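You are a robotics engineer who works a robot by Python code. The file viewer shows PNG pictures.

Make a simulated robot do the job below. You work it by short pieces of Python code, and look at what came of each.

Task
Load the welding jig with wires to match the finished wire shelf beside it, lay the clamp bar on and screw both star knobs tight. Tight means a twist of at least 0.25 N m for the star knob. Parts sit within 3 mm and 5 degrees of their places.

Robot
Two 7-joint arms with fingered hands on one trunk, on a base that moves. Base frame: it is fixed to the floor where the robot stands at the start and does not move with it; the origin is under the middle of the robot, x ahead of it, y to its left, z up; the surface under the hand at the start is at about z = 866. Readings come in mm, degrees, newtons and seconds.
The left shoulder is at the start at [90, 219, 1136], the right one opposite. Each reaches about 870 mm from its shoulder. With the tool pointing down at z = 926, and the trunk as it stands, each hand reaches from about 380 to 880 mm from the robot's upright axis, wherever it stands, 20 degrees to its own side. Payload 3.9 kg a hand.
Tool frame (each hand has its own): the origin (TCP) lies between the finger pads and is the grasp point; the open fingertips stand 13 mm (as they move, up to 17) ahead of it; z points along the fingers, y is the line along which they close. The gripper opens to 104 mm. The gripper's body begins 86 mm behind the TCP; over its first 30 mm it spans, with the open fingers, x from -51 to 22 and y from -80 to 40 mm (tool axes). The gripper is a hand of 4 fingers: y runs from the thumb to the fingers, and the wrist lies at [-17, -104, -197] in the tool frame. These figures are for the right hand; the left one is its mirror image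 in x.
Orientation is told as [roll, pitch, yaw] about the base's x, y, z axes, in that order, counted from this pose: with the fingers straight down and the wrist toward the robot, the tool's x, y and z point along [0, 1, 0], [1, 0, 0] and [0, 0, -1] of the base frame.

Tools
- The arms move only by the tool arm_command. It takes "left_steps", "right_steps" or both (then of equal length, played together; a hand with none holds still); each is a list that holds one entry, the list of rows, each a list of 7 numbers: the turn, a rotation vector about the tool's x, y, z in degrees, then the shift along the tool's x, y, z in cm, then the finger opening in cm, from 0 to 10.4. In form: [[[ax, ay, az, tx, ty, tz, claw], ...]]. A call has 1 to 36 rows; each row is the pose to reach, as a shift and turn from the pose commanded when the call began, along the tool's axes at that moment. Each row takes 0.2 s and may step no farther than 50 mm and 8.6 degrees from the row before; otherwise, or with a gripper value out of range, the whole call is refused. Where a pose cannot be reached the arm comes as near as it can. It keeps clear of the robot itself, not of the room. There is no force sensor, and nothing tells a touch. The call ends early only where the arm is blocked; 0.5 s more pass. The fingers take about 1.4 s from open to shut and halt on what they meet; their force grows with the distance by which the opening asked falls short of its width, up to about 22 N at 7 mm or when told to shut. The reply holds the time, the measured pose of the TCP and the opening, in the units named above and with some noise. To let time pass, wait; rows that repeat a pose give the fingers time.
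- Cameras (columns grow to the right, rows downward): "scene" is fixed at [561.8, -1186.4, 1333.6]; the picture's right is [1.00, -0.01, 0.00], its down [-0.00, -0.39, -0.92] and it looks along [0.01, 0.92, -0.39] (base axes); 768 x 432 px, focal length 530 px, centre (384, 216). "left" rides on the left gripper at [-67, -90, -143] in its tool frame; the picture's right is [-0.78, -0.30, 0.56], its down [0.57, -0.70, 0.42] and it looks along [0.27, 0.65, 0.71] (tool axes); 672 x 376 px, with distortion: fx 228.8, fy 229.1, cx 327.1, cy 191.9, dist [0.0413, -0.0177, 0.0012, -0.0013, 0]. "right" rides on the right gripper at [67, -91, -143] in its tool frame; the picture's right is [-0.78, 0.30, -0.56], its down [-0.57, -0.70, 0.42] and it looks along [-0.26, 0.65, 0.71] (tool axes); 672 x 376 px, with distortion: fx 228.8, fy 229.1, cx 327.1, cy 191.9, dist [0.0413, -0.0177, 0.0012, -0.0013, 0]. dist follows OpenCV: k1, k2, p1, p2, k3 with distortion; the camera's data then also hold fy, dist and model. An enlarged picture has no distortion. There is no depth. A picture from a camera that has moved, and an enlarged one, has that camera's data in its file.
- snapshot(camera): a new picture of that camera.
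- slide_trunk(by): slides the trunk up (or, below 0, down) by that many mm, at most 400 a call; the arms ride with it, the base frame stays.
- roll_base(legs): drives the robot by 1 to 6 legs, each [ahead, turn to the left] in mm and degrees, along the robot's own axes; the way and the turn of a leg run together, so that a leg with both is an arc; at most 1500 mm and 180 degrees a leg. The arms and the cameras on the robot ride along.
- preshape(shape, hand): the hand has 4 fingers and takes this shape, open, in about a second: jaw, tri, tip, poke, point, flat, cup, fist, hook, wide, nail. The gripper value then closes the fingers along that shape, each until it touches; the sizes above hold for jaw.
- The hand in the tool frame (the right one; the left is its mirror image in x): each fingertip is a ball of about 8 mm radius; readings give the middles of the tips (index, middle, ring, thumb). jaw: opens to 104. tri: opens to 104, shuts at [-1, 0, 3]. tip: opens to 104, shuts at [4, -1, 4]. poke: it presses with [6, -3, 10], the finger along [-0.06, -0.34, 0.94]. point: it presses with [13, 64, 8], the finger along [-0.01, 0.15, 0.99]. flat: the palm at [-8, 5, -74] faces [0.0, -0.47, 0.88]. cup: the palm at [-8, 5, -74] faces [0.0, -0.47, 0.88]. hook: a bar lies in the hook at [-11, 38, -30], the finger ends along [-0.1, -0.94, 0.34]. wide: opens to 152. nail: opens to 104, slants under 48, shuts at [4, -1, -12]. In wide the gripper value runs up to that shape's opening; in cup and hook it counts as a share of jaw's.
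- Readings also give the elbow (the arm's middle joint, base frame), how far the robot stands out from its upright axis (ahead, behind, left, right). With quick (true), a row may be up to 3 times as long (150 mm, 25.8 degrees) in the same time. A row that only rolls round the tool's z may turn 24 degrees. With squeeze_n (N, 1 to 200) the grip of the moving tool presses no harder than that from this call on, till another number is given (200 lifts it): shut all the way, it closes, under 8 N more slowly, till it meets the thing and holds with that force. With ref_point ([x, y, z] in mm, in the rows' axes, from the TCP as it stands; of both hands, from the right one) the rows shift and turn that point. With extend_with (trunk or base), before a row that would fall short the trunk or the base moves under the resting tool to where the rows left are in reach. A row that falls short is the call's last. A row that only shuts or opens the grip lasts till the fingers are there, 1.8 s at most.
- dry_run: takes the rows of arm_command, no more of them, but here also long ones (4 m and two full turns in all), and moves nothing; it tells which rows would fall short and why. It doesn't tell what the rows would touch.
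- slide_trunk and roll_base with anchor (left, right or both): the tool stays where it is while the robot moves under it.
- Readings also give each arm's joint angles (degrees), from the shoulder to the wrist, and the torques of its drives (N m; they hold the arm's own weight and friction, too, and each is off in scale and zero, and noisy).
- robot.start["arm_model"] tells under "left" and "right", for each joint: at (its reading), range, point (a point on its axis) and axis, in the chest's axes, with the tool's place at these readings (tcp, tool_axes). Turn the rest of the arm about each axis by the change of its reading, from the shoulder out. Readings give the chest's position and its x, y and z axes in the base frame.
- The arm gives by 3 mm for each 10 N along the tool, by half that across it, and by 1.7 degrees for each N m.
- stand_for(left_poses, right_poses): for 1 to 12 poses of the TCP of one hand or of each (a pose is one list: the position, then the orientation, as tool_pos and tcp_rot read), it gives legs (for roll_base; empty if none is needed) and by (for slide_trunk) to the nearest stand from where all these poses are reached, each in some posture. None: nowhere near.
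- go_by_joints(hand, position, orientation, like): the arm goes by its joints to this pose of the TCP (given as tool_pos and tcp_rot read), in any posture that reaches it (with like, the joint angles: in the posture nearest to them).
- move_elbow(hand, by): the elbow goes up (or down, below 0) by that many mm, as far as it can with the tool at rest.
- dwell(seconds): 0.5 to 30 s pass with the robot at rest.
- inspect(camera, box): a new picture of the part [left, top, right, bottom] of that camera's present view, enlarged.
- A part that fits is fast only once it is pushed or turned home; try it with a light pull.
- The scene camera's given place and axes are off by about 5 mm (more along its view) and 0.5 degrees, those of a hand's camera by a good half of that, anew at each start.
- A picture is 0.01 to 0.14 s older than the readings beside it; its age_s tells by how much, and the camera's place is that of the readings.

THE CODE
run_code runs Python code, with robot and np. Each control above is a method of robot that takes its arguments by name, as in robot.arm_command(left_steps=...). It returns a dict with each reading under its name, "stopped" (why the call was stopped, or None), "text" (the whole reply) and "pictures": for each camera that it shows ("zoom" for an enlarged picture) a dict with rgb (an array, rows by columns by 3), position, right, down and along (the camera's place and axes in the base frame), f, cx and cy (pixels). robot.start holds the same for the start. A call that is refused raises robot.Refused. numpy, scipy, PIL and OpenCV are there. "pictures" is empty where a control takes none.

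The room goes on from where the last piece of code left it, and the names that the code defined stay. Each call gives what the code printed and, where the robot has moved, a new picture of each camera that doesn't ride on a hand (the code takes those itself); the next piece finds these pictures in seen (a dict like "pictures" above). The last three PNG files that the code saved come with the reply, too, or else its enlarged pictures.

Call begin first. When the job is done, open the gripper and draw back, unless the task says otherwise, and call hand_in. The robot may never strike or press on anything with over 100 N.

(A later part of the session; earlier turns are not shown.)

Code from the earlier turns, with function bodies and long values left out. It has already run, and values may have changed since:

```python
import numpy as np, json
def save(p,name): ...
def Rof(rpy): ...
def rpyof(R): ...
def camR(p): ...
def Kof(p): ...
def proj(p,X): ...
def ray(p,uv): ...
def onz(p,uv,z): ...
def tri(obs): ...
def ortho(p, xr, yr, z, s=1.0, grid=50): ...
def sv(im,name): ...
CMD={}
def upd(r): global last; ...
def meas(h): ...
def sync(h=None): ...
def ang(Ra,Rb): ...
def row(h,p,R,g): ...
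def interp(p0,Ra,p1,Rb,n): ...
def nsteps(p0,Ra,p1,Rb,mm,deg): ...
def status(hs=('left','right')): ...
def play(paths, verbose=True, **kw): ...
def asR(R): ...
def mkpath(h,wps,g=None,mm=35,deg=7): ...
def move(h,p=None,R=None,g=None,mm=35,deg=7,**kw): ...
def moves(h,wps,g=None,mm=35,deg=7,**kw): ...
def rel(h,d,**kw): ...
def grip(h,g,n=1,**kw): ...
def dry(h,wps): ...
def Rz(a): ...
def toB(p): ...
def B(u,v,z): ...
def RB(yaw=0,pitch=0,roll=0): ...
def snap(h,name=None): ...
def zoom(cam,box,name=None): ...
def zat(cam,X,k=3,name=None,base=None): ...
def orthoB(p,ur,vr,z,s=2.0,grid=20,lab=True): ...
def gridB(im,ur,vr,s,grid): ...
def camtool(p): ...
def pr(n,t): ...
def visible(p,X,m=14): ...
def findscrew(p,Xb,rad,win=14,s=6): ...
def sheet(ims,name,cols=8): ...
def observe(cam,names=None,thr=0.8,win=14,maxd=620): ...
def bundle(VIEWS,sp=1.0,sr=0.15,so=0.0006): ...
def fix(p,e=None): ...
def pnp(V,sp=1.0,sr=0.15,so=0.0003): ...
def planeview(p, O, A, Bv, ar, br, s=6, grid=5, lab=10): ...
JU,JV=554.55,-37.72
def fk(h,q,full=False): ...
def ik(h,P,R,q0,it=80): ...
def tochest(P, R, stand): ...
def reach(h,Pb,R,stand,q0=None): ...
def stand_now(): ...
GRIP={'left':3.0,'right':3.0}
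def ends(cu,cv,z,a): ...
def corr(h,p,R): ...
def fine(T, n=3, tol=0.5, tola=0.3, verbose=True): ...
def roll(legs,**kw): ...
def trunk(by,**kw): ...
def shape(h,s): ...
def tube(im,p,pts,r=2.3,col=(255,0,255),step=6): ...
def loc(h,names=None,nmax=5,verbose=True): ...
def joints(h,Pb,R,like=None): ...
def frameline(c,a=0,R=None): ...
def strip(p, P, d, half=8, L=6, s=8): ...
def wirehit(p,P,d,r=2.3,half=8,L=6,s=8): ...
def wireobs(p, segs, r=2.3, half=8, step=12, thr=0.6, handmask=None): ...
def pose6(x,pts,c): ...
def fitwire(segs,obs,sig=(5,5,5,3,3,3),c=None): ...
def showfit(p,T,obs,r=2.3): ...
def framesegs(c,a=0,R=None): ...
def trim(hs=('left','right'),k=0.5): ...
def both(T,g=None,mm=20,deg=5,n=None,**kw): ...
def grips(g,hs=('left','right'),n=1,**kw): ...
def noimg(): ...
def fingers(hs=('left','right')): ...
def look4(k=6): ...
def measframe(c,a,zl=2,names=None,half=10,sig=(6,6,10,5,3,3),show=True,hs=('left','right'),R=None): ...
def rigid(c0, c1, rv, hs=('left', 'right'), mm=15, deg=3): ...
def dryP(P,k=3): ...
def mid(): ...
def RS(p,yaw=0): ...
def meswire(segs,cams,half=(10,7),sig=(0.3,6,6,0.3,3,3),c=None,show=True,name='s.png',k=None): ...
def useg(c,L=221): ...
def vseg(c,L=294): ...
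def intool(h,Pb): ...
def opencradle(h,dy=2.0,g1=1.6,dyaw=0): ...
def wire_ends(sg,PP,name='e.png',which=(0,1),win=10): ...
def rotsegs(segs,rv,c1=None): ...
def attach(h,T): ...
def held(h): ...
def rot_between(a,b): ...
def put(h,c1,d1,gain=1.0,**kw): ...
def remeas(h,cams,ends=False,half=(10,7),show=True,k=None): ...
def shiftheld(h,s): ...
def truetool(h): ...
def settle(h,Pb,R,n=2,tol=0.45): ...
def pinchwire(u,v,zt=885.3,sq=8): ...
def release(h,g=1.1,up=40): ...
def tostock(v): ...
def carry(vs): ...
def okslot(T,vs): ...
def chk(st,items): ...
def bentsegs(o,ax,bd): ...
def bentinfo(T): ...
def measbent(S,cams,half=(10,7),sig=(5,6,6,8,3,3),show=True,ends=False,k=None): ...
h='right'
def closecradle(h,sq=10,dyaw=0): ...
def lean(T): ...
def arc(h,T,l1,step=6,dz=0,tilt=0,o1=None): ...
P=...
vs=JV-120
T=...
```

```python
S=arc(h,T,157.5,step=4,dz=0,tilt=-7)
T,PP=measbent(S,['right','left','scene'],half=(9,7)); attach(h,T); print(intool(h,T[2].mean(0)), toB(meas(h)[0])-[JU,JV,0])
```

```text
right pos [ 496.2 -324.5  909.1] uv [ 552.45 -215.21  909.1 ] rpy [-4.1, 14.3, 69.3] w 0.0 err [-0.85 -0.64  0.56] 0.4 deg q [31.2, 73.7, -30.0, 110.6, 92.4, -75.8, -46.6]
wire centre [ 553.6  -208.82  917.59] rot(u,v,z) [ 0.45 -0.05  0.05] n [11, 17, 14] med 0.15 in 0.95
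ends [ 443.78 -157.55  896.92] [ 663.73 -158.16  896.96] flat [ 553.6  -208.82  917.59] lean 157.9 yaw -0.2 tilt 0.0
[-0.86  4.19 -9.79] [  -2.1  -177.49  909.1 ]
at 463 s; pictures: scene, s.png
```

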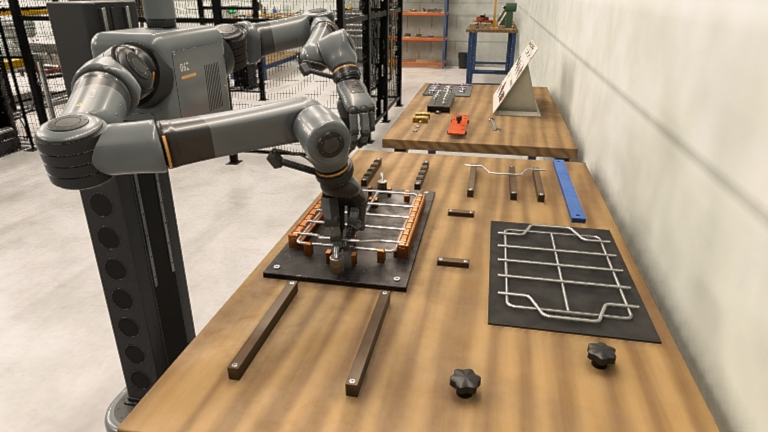

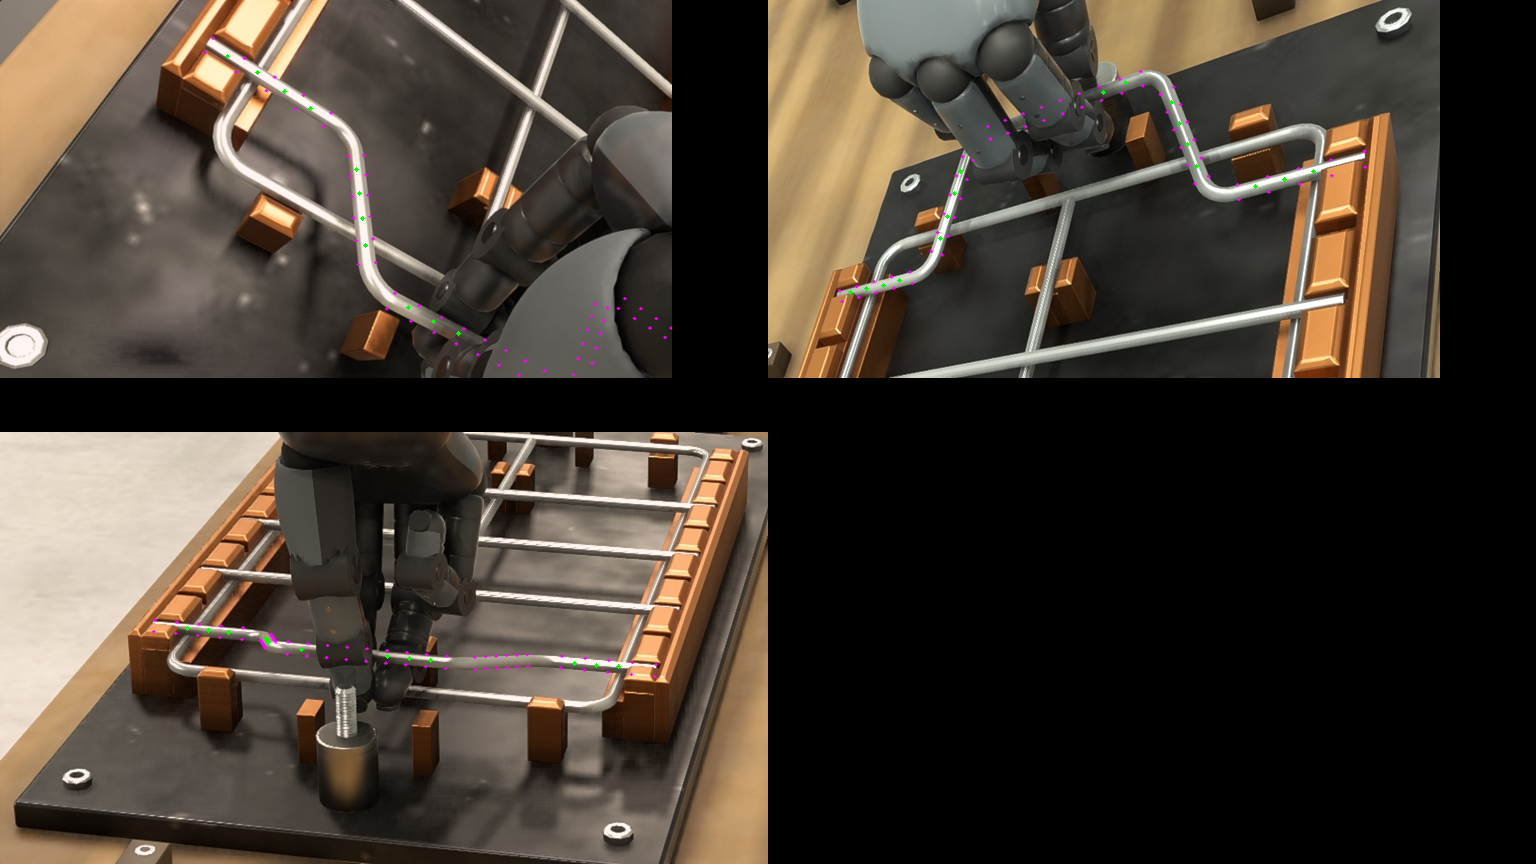

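```python
def openbent(h,dv,dyaw):
    p0,Ra=CMD[h]; seq=[(0.35,0.3),(0.35,0.6),(0.35,0.7),(0.7,0.9),(0.7,1),(0.7,1),(1.05,1),(1.05,1),(1.05,1)]
    play({h:[(p0+B(0,dv*f,0),Rz(dyaw*f)@Ra,g) for g,f in seq]}); fingers([h])
openbent(h,4.0,7)
T,PP=measbent(bentsegs((JU,vs,896.7),(1,0,0),(0,-1,0)),['right','left','scene'],half=(12,8,7))
```

```text
right pos [ 496.9 -319.8  909.5] uv [ 552.17 -210.46  909.5 ] rpy [-3.6, 14.5, 76.4] w 9.4 err [-0.97  0.15  0.96] 0.2 deg q [33.1, 72.0, -30.7, 108.9, 94.2, -79.0, -53.3]
right 9.4 [[8.9, 13.4, 3.6], [-11.3, 13.2, 4.5], [-30.1, -6.6, -54.8], [-0.1, -13.8, 3.8]]
wire centre [ 553.55 -213.13  897.09] rot(u,v,z) [-0.2   0.06 -0.18] n [11, 17, 18] med 0.13 in 0.89
ends [ 443.72 -157.8   897.02] [ 663.72 -158.47  896.78] flat [ 553.55 -213.13  897.09] lean 179.8 yaw -0.2 tilt -0.1
at 465 s; pictures: scene, s.png
```

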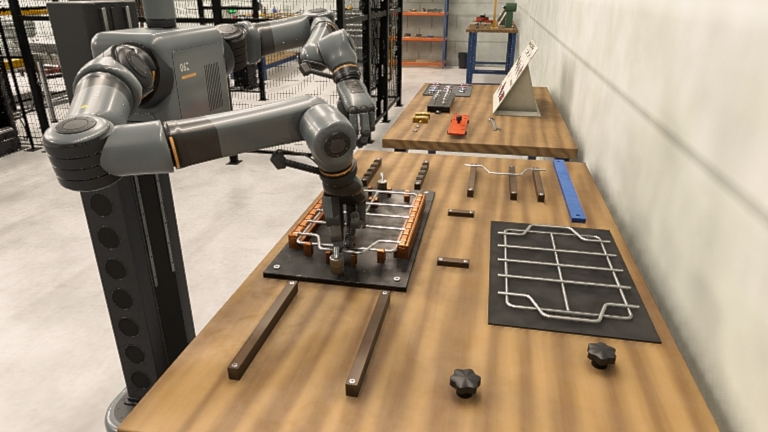

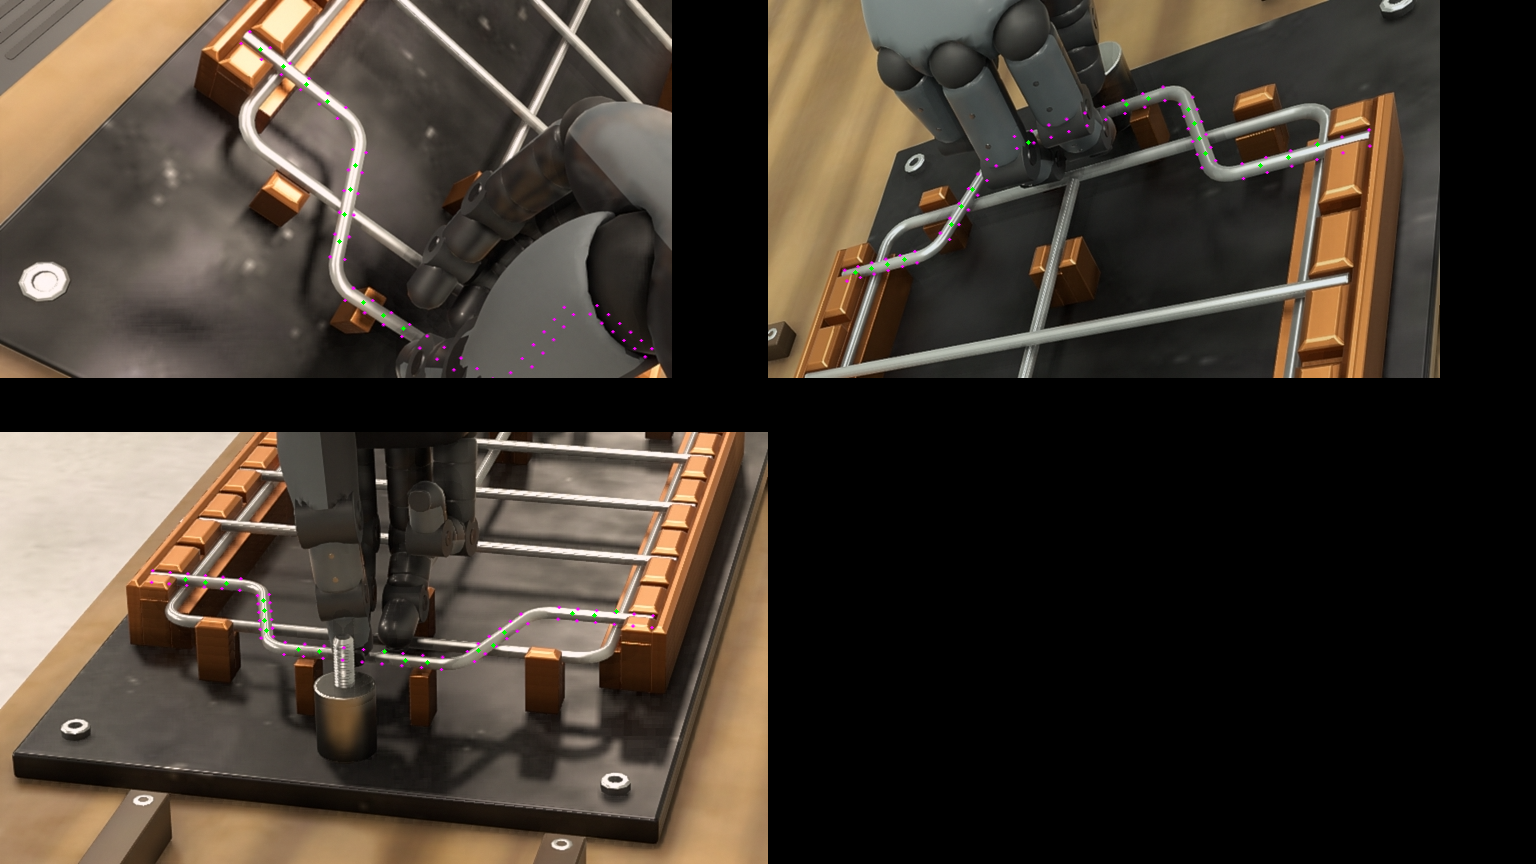

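```python
rel('right',B(0,3,25),mm=6,verbose=False); rel('right',[0,0,60],mm=20,verbose=False)
both({'left':RS((560,250,1020),-60),'right':RS((540,-120,1020),40)},mm=35,deg=6)
roll([[165,0],[0,-4]])
print(dry('left',[(B(843,337,1000),RB(-90)),(B(843,337,920),RB(-90)),(B(843,337,878),RB(-90)),(B(843,392,990),RB(-90))])[:200])
print(dry('right',[(B(720,70,1000),RB(35))])[:200])
```

```text
left pos [ 641.4  205.  1019.6] uv [ 585.34  332.85 1019.6 ] rpy [0.4, 0.0, -71.5] w 11.2 err [-0.33 -0.19 -0.4 ] 0.4 deg q [74.7, 91.0, -69.7, 111.3, 118.8, -52.8, -29.4]
right pos [ 547.4 -151.7 1020.3] uv [ 566.92  -35.56 1020.3 ] rpy [0.0, 0.0, 28.3] w 9.4 err [-0.34  1.53  0.3 ] 0.1 deg q [45.0, 65.3, -35.2, 126.8, 69.2, -71.1, 24.7]
stand [ 194.18   80.47   -3.8  1174.7 ]
every row is in reach
left fingertips at the last pose, as now bent (base frame): [[894.0, 200.0, 986.0], [913.0, 197.0, 986.0], [935.0, 212.0, 1044.0], [908.0, 225.0, 988.0]]
every row is in reach
right fingertips at the last pose, as now bent (base frame): [[729.0, -67.0, 995.0], [736.0, -85.0, 995.0], [725.0, -110.0, 1053.0], [707.0, -85.0, 996.0]]
at 472 s; pictures: scene
```

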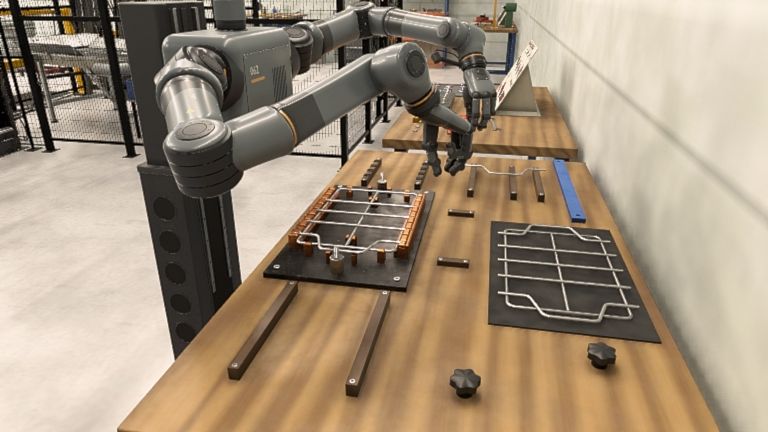

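```python
h='left'
moves(h,[(B(842.5,337.4,1000),RB(-90)),(B(842.5,337.4,925),RB(-90))],g=1.4); trim(h,0.5)
move('right',B(700,110,1010),RB(30))
T,PP=measbent(bentsegs((855,392.3,881.7),(1,0,0),(0,-1,0)),['left','right','scene'],ends=True)
```

```text
left pos [893.2 159.  925.1] uv [841.22 339.76 925.1 ] rpy [0.4, -0.1, -101.8] w 11.1 err [-0.77  2.58  0.1 ] 0.4 deg q [68.8, 64.9, -66.9, 68.2, 126.5, -74.4, -75.8]
right pos [ 708.9  -36.2 1009.7] uv [ 701.13  110.76 1009.7 ] rpy [-0.3, 0.2, 18.4] w 9.4 err [ 1.26  0.51 -0.3 ] 0.5 deg q [60.8, 37.7, -55.3, 122.0, 46.7, -83.8, 52.5]
wire centre [855.25 337.13 882.06] rot(u,v,z) [-0.04 -0.02 -0.01] n [15, 16, 23] med 0.12 in 0.96
ends [745.27 392.16 881.99] [965.27 392.1  882.07] flat [855.25 337.13 882.06] lean 180.0 yaw -0.0 tilt 0.0
end shifts along axis [('left', 0, np.float64(-0.2)), ('left', 1, np.float64(5.2)), ('right', 0, np.float64(1.6)), ('right', 1, np.float64(-8.4)), ('scene', 0, np.float64(-0.4)), ('scene', 1, np.float64(0.2))]
at 476 s; pictures: scene, s.png, e.png
```

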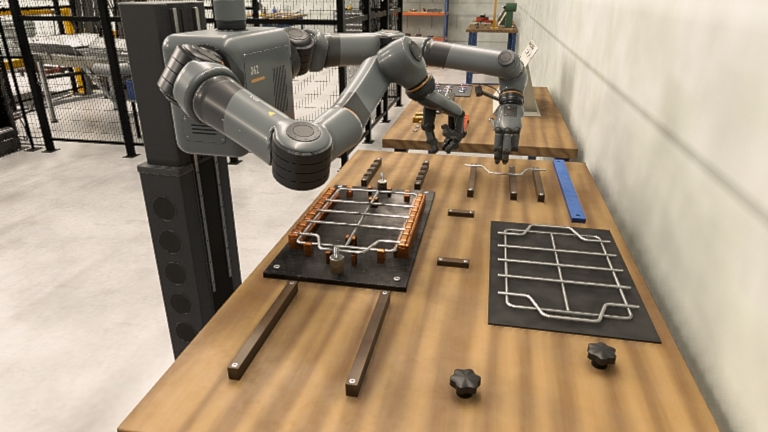

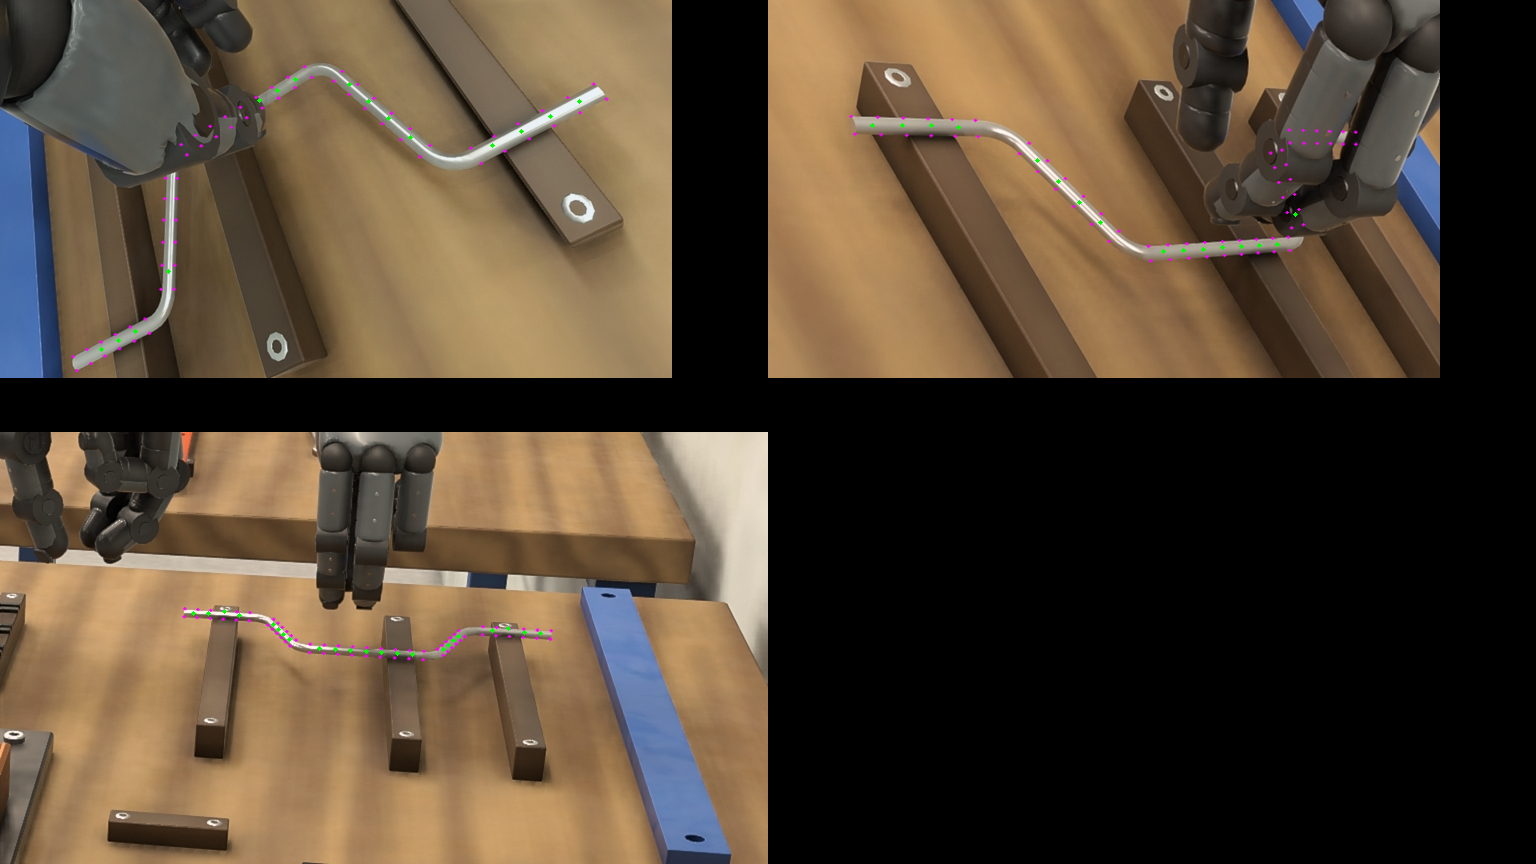

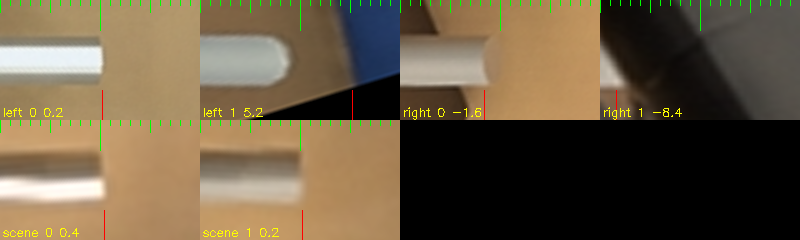

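```python
move(h,B(842.5,337.2,900),RB(-90),mm=12,verbose=False); trim(h,0.5)
move(h,B(842.5,337.2,884.6),RB(-90),mm=6)
grip(h,0.9,n=2,verbose=False); grip(h,0.0,n=3,squeeze_n=8); fingers([h])
rel(h,B(-11.2,-12,0.3),mm=3)
grip(h,1.4,n=3,verbose=False)
move(h,B(842.5,325.2,900),RB(-90),mm=8); trim(h,0.4)
T,PP=measbent(bentsegs((844,380.2,881.7),(1,0,0),(0,-1,0)),['left','right','scene'],ends=True,half=(14,10,8,7))
```

```text
left pos [893.8 157.6 884.8] uv [842.09 338.52 884.8 ] rpy [-0.3, 0.3, -101.7] w 11.1 err [-0.13  1.37  0.2 ] 0.5 deg q [66.0, 61.1, -66.8, 64.3, 124.8, -73.0, -78.2]
left pos [893.8 157.5 884.5] uv [842.11 338.42 884.5 ] rpy [-0.3, 0.3, -101.7] w 0.2 err [-0.13  1.27 -0.1 ] 0.5 deg q [66.0, 61.1, -66.8, 64.3, 124.8, -72.9, -78.2]
left 0.2 [[-5.8, 8.2, 4.2], [11.4, 6.9, 4.0], [30.3, -7.5, -60.5], [0.7, -8.5, 2.9]]
left pos [880.8 147.3 885.3] uv [831.5  325.76 885.3 ] rpy [-0.3, 0.3, -101.7] w 0.1 err [0.31 0.51 0.4 ] 0.5 deg q [66.5, 63.7, -69.2, 70.3, 126.0, -69.7, -75.9]
left pos [891.1 145.3 900.3] uv [841.99 325.93 900.3 ] rpy [-0.4, 0.3, -101.9] w 12.9 err [-0.35  0.82  0.3 ] 0.5 deg q [68.1, 62.1, -68.3, 66.8, 125.7, -72.4, -75.8]
wire centre [844.08 328.28 881.91] rot(u,v,z) [ 0.16 -0.06  1.19] n [12, 15, 20] med 0.16 in 0.94
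ends [732.96 380.99 881.94] [952.91 385.56 882.17] flat [844.08 328.28 881.91] lean -179.8 yaw 1.2 tilt 0.1
end shifts along axis [('left', 0, np.float64(-0.2)), ('right', 0, np.float64(1.6)), ('right', 1, np.float64(-6.4)), ('scene', 0, np.float64(-0.5)), ('scene', 1, np.float64(-0.1))]
at 485 s; pictures: scene, s.png, e.png
```

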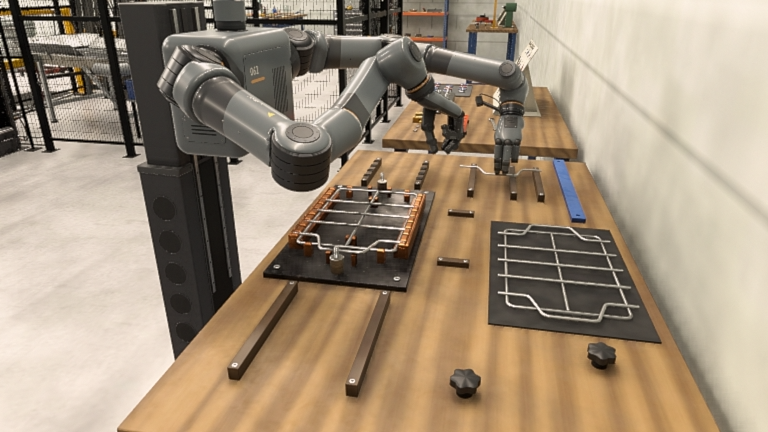

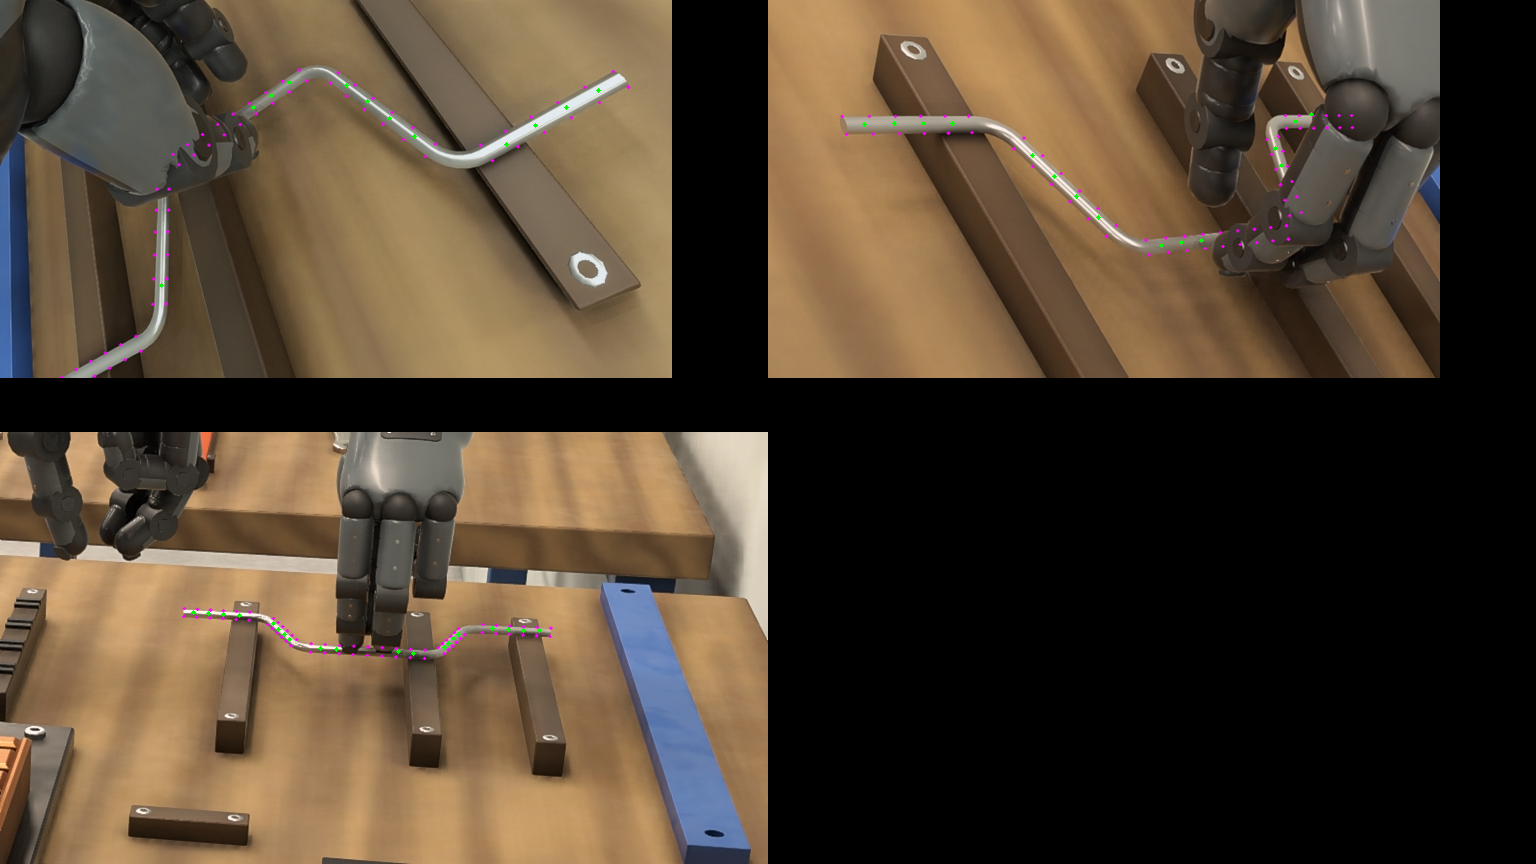

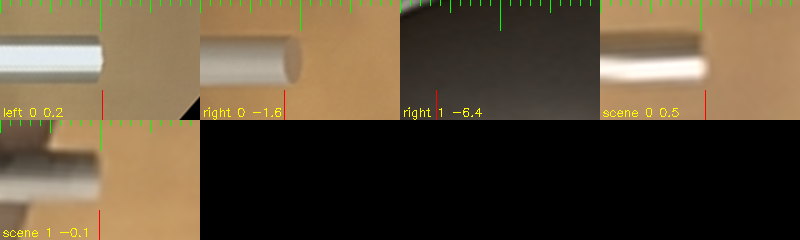

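```python
move(h,B(842.9,328.2,896),RB(-88.8),mm=6,verbose=False); trim(h,0.3)
move(h,B(842.9,328.2,878),RB(-88.8),mm=6)
closecradle(h,10,5); fingers([h])
T,PP=measbent(bentsegs((843,383,881.7),(1,0.02,0),(0.02,-0.997,0.075)),['left','right','scene'],half=(12,8,7),show=False); print(intool(h,T[2].mean(0)))
if intool(h,T[2].mean(0))[2]<-5 and lean(T)>0:
    o=(T[0][0]+T[-1][1])/2
    S=arc(h,T,128,o1=o+[0,-3,0])
    T,PP=measbent(S,['left','right','scene'],half=(14,10,8,7)); print(intool(h,T[2].mean(0)))
```

```text
left pos [894.1 146.6 877. ] uv [844.66 327.82 877.  ] rpy [-0.1, 0.3, -100.8] w 12.9 err [ 1.64 -0.74 -1.  ] 0.3 deg q [66.1, 61.0, -68.1, 65.9, 124.8, -70.2, -76.7]
left pos [894.1 147.9 877.5] uv [844.39 329.09 877.5 ] rpy [0.0, 0.0, -95.9] w 0.0 err [ 1.27 -1.4  -0.5 ] 0.2 deg q [65.1, 63.6, -68.2, 69.7, 124.6, -66.0, -71.8]
left 0.0 [[-7.7, 3.7, 3.9], [11.5, 3.3, 2.6], [29.4, -7.1, -57.1], [-0.1, -4.9, 1.7]]
wire centre [843.89 330.28 885.76] rot(u,v,z) [ 0.35 -0.04 -2.28] n [15, 10, 19] med 0.14 in 0.98
ends [734.97 387.31 881.9 ] [954.97 382.96 882.04] flat [843.89 330.28 885.76] lean 176.1 yaw -1.1 tilt 0.0
[-0.37 -1.23 -8.26]
left pos [897.2 166.2 916. ] uv [843.65 347.63 916.  ] rpy [0.0, 0.0, -95.9] w 0.0 err [ 0.27 -0.65 -1.56] 0.2 deg q [66.6, 66.0, -66.4, 69.4, 125.3, -70.1, -71.6]
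wire centre [845.53 348.68 927.75] rot(u,v,z) [-4.52  0.26 -5.05] n [12, 11, 15] med 0.17 in 0.74
ends [739.46 390.68 881.74] [958.23 366.97 881.98] flat [845.53 348.68 927.75] lean 123.3 yaw -6.2 tilt 0.1
[  1.98  -0.84 -11.75]
at 490 s; pictures: scene, s.png
```

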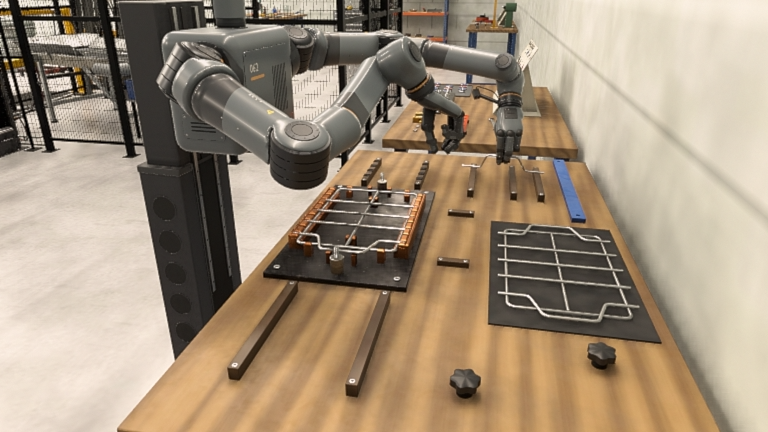

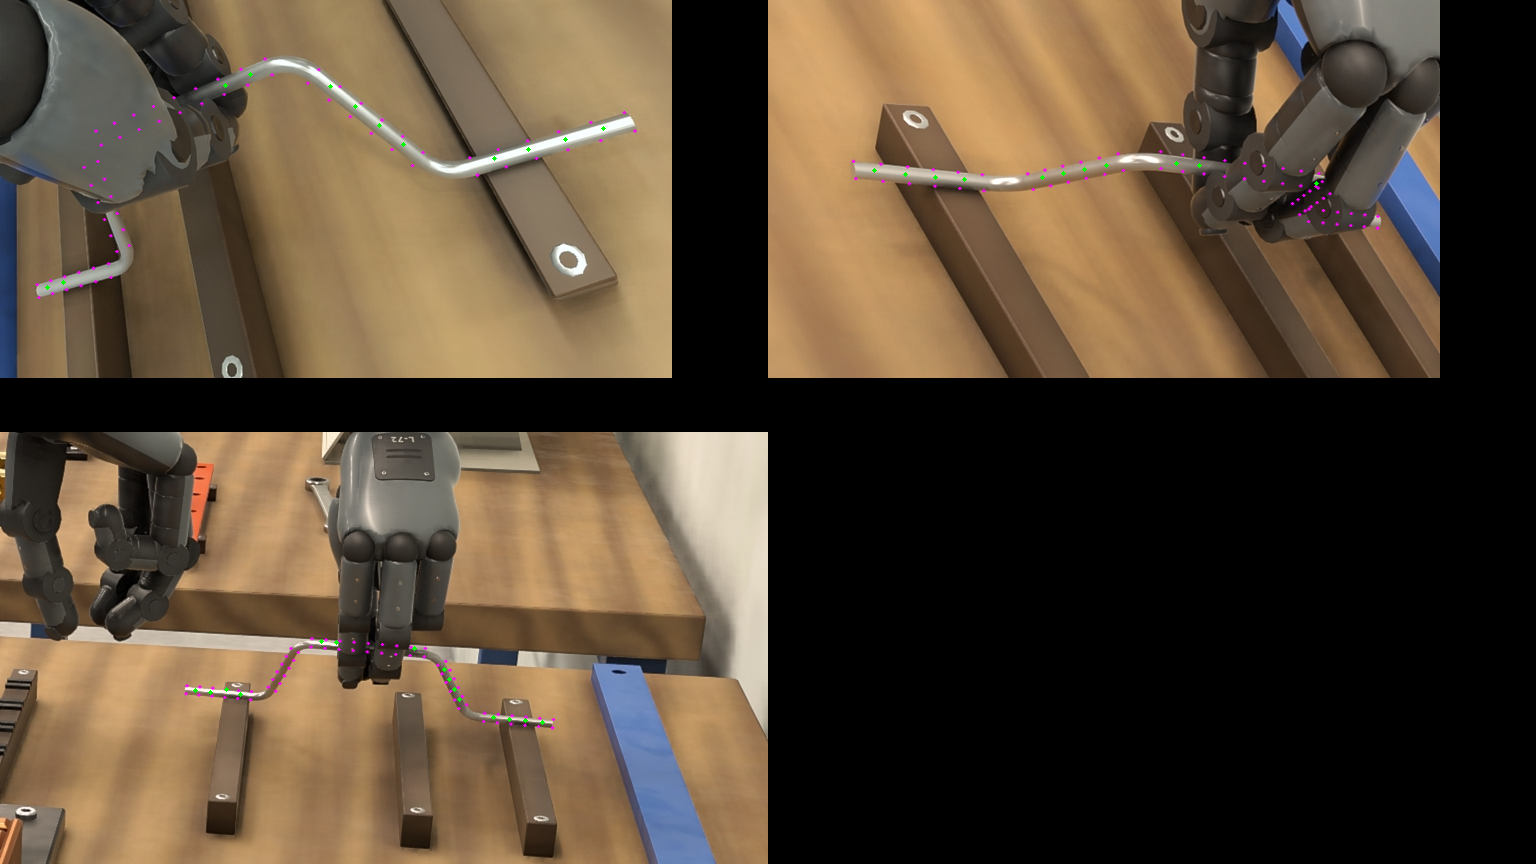

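```python
o=(T[0][0]+T[-1][1])/2
S=arc(h,T,90,step=5,o1=o+[0,-12,0])
rel(h,[0,0,7],mm=2.5); upd(robot.dwell(seconds=2))
T,PP=measbent(S+[0,0,6],['left','right','scene'],half=(16,12,8,7),ends=True); print(intool(h,T[2].mean(0))); fingers([h])
```

```text
left pos [905.1 183.8 925. ] uv [847.75 366.49 925.  ] rpy [0.0, 0.0, -95.9] w 0.0 err [ 1.28 -0.   -1.68] 0.2 deg q [66.9, 66.3, -65.2, 66.5, 125.6, -73.0, -73.5]
left pos [903.5 183.4 934.1] uv [846.27 365.76 934.1 ] rpy [0.0, 0.0, -95.9] w 0.0 err [-0.32 -0.4   0.42] 0.2 deg q [67.3, 66.7, -64.9, 66.8, 125.6, -73.5, -72.9]
wire centre [847.85 366.86 943.62] rot(u,v,z) [ 3.72  0.25 -1.19] n [11, 13, 16] med 0.12 in 0.97
ends [738.61 384.66 889.94] [956.83 356.47 887.55] flat [847.85 366.86 943.62] lean 93.9 yaw -7.4 tilt -0.6
end shifts along axis [('left', 0, np.float64(-7.2)), ('right', 0, np.float64(1.4)), ('right', 1, np.float64(1.6)), ('scene', 0, np.float64(-0.1)), ('scene', 1, np.float64(0.4))]
[ 1.69 -0.92 -9.72]
left 0.0 [[-7.6, 3.0, 4.8], [11.5, 3.3, 2.6], [30.1, -5.1, -63.9], [-0.1, -4.9, 1.7]]
at 495 s; pictures: scene, s.png, e.png
```

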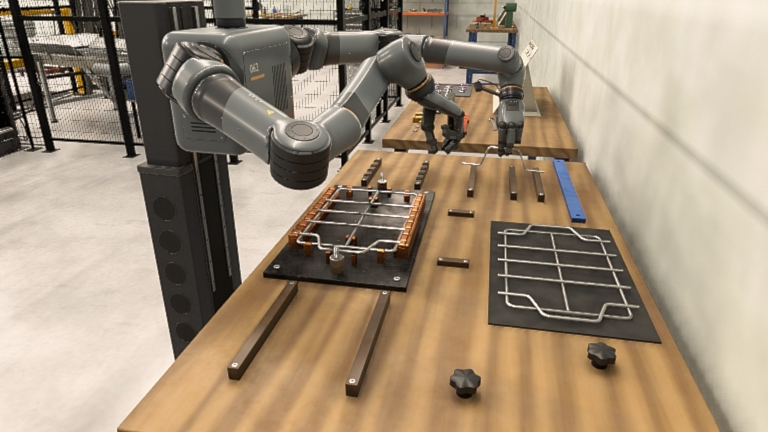

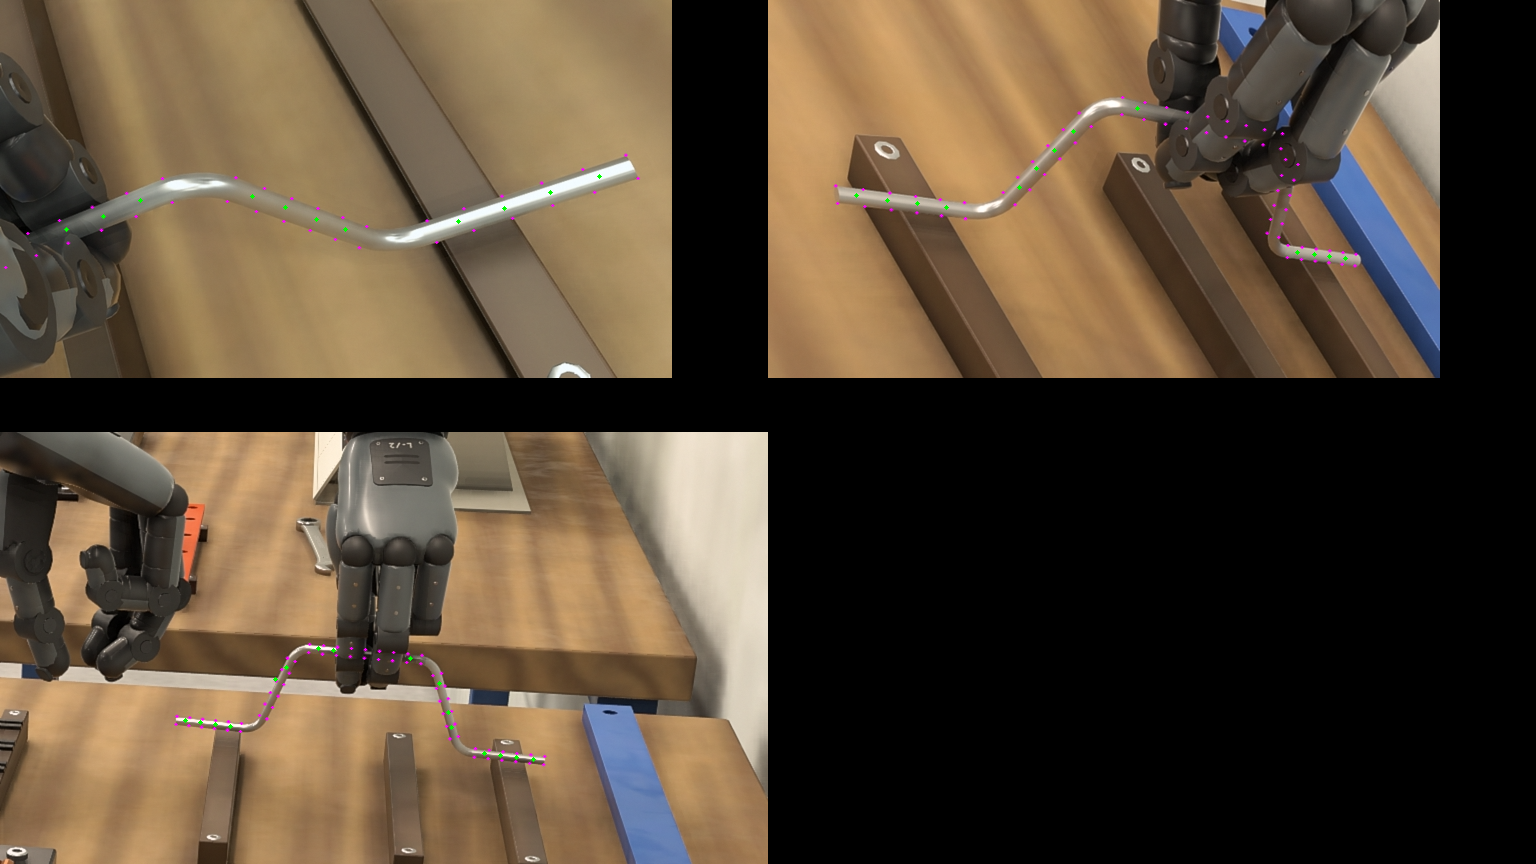

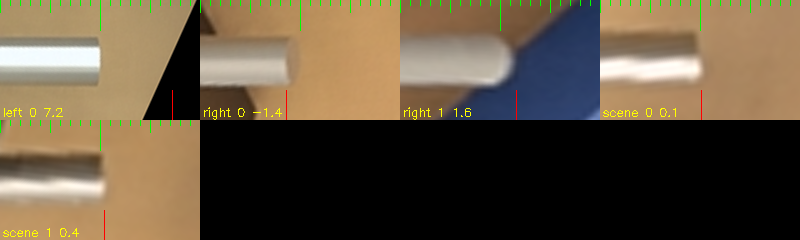

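```python
attach(h,T)
rel(h,[0,0,52],mm=10)
fl=held(h)[2].mean(0)
P=rigid(fl,[740,190,fl[2]],[0,0,4],hs=[h],mm=15,deg=3); n=len(P[h])
P['right']=[(a,b,GRIP['right']) for a,b in interp(*CMD['right'],*RS((520,-230,1020),40),n)]
t=dryP(P); print(t[:60])
if t.startswith('every'):
    play(P); roll([[-165,0],[0,4]]); status(); print(bentinfo(held(h)))
    vs=JV+120
    fl=held(h)[2].mean(0); ax=held(h)[-1][1]-held(h)[0][0]; yw=np.degrees(np.arctan2(ax[1],ax[0]))
    P=rigid(fl,[JU,vs,fl[2]],[0,0,-yw],hs=[h],mm=15,deg=3); n=len(P[h])
    P['right']=[(a,b,GRIP['right']) for a,b in interp(*CMD['right'],B(470,-170,1010),RB(50),n)]
    t=dryP(P); print(t[:60])
    if t.startswith('every'):
        play(P); rel(h,[0,0,-24],mm=6); upd(robot.dwell(seconds=2))
        T,PP=measbent(held(h),['left','right','scene'],half=(16,12,8,7),ends=True); attach(h,T); print(intool(h,T[2].mean(0)))
```

```text
left pos [904.3 183.9 986.5] uv [846.94 366.42 986.5 ] rpy [0.0, 0.0, -95.9] w 0.0 err [0.48 0.1  0.82] 0.2 deg q [70.5, 68.9, -62.6, 68.2, 125.4, -77.8, -69.3]
every row is in reach
left fingertips at the last pose, as n
left pos [762.8  33.  984.2] uv [739.6  189.58 984.2 ] rpy [0.2, 0.1, -92.1] w 0.0 err [ 0.95  0.12 -1.48] 0.5 deg q [71.6, 77.5, -68.0, 114.0, 113.0, -52.5, -31.7]
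right pos [ 644.5 -322.2 1019.5] uv [ 697.09 -182.38 1019.5 ] rpy [-0.1, 0.0, 24.2] w 9.4 err [ 1.64 -0.07 -0.5 ] 0.1 deg q [24.7, 82.6, -17.3, 128.4, 84.0, -61.7, 9.4]
stand [  27.95   91.43    0.9  1182.7 ]
left pos [601.8 116.1 985.8] uv [564.93 237.7  985.8 ] rpy [0.1, 0.0, -87.6] w 0.0 err [0. 0. 0.] 0.0 deg q [71.6, 77.6, -68.1, 114.0, 112.9, -52.5, -31.2]
right pos [ 509.4 -245.7 1019.8] uv [ 549.12 -135.38 1019.8 ] rpy [-0.1, 0.0, 28.3] w 9.4 err [0. 0. 0.] 0.0 deg q [24.6, 82.6, -17.2, 128.5, 84.0, -61.7, 9.4]
ends [455.6  240.77 941.88] [675.62 243.61 939.86] flat [566.16 238.52 995.75] lean 93.8 yaw 0.7 tilt -0.5
(array([565.61, 242.19, 940.87]), array([566.16, 238.52, 995.75]))
every row is in reach
left fingertips at the last pose, as n
left pos [559.  -34.1 985.2] uv [554.02  81.9  985.2 ] rpy [0.0, 0.2, -88.1] w 0.0 err [ 0.79  0.27 -0.6 ] 0.3 deg q [79.5, 57.2, -74.4, 113.3, 94.9, -48.3, -6.0]
right pos [ 425.3 -263.6 1008.8] uv [ 470.52 -170.24 1008.8 ] rpy [-0.1, -0.1, 38.1] w 9.4 err [ 0.46 -0.34 -1.2 ] 0.1 deg q [-12.8, 85.2, 18.3, 136.5, 96.8, -60.5, -9.0]
left pos [559.4 -35.3 961.9] uv [554.66  80.81 961.9 ] rpy [0.0, 0.2, -88.1] w 0.0 err [ 1.19 -0.93  0.1 ] 0.3 deg q [77.4, 56.2, -75.9, 113.1, 92.0, -46.3, -5.8]
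wire centre [555.13  82.4  971.19] rot(u,v,z) [-2.67  0.16  0.29] n [9, 14, 18] med 0.13 in 0.88
ends [444.44  83.02 917.53] [664.47  84.03 914.87] flat [555.13  82.4  971.19] lean 91.2 yaw 0.3 tilt -0.7
end shifts along axis [('left', 0, np.float64(-3.2)), ('right', 0, np.float64(0.7)), ('right', 1, np.float64(-0.5)), ('scene', 0, np.float64(-0.6)), ('scene', 1, np.float64(-0.4))]
[ 0.83 -1.46 -9.08]
at 510 s; pictures: scene, s.png, e.png
```

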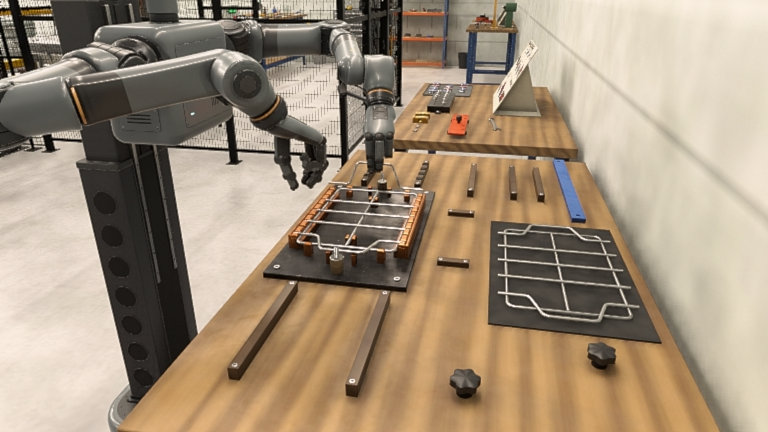

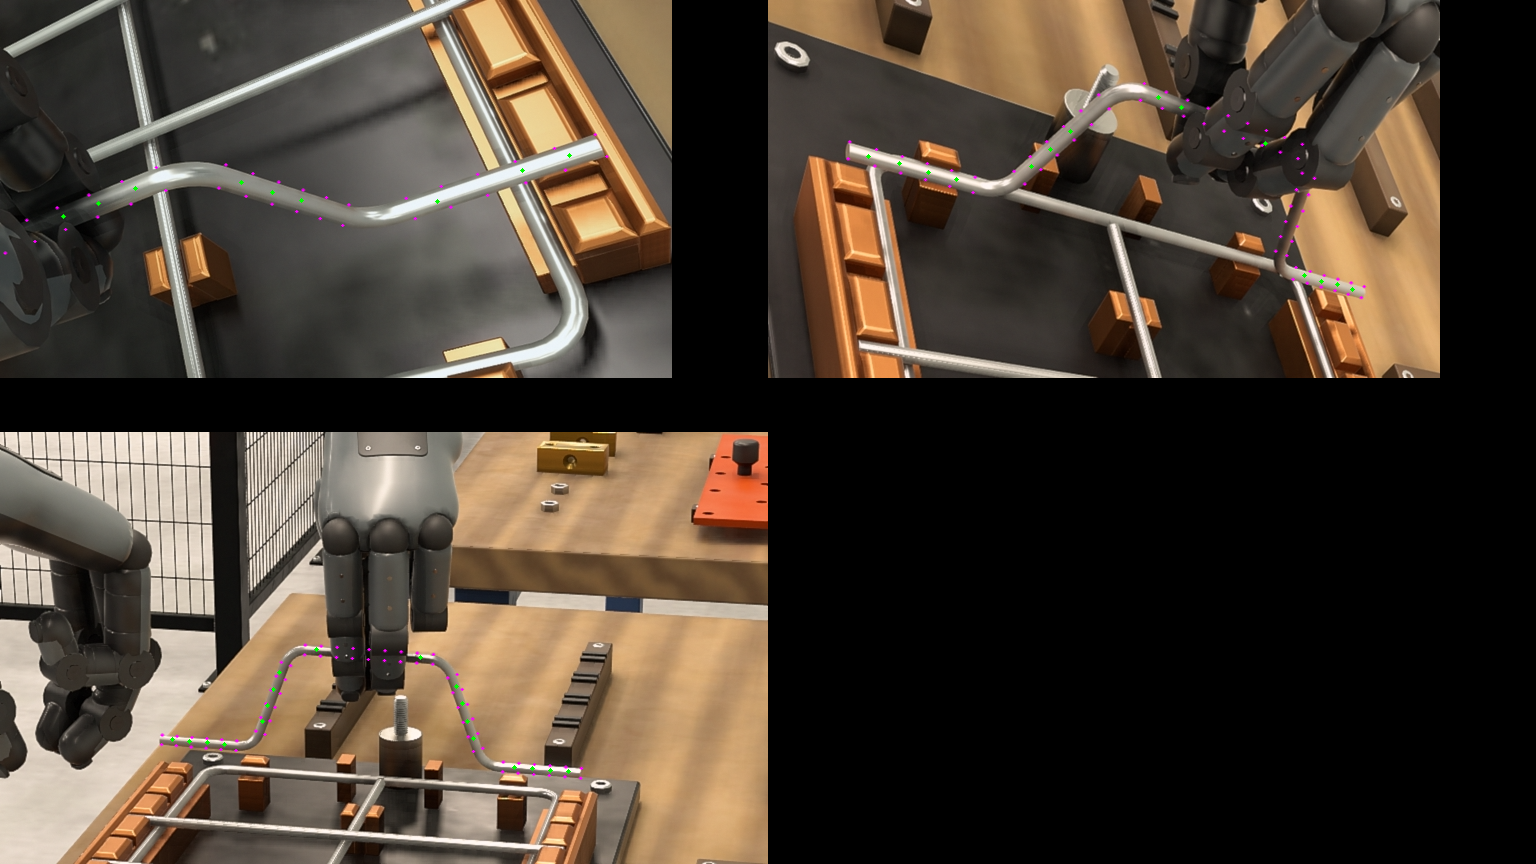

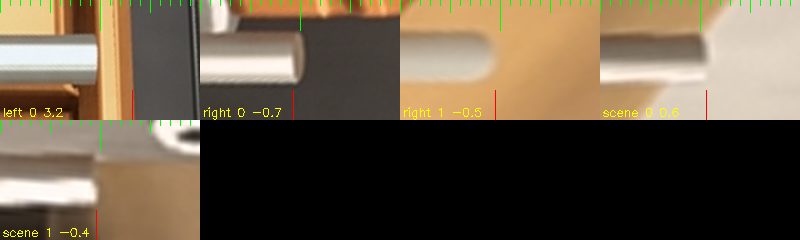

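```python
put(h,[JU+0.2,vs,906.5],[1,0,0],mm=3,deg=0.7); upd(robot.dwell(seconds=1.0))
T,PP=measbent(held(h),['left','right','scene'],half=(9,7),show=False); attach(h,T)
if max(abs(T[0][0][1]-vs),abs(T[-1][1][1]-vs))<2:
    put(h,[JU+0.2,vs+0.2,896],[1,0,0],mm=2,deg=0.7)
    T,PP=measbent(held(h),['left','right','scene'],half=(9,7)); attach(h,T); print(intool(h,T[2].mean(0)))
    if max(T[0][0][2],T[-1][1][2])<898.3:
        S=arc(h,T,50,step=5,dz=-1.0,tilt=8)
        T,PP=measbent(S,['left','right','scene'],half=(9,7)); attach(h,T); print(intool(h,T[2].mean(0)))
```

```text
left pos [559.  -34.9 951.5] uv [554.18  81.12 951.5 ] rpy [0.6, 0.2, -88.5] w 0.0 err [ 1.3   0.62 -0.58] 0.4 deg q [76.6, 55.7, -76.6, 112.9, 90.6, -45.5, -6.3]
wire centre [555.12  81.6  961.31] rot(u,v,z) [-0.63  0.21 -0.48] n [9, 14, 17] med 0.16 in 0.85
ends [444.91  83.05 906.7 ] [664.95  81.19 905.92] flat [555.12  81.6  961.31] lean 90.5 yaw -0.5 tilt -0.2
left pos [558.8 -34.5 940.9] uv [553.9   81.47 940.9 ] rpy [0.9, 0.0, -88.2] w 0.0 err [ 1.35  0.62 -0.86] 0.2 deg q [75.5, 55.5, -77.3, 113.0, 88.5, -44.2, -5.5]
wire centre [554.52  81.88 951.36] rot(u,v,z) [-0.   -0.21 -0.03] n [9, 14, 14] med 0.16 in 0.81
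ends [444.69  82.47 895.96] [664.74  82.33 896.76] flat [554.52  81.88 951.36] lean 90.5 yaw -0.0 tilt 0.2
[  0.86  -0.26 -10.45]
left pos [565.8   2.1 928.1] uv [553.21 118.73 928.1 ] rpy [2.8, 7.7, -87.7] w 0.0 err [0.6  0.81 0.29] 0.3 deg q [76.7, 57.4, -79.7, 113.9, 86.4, -49.8, -5.3]
wire centre [554.01 122.01 938.82] rot(u,v,z) [-4.4  -1.31  0.2 ] n [9, 19, 17] med 0.16 in 0.87
ends [445.21  83.08 896.65] [665.18  83.97 902.45] flat [554.01 122.01 938.82] lean 45.6 yaw 0.2 tilt 1.5
[  2.08  -4.4  -10.14]
at 516 s; pictures: scene, s.png
```

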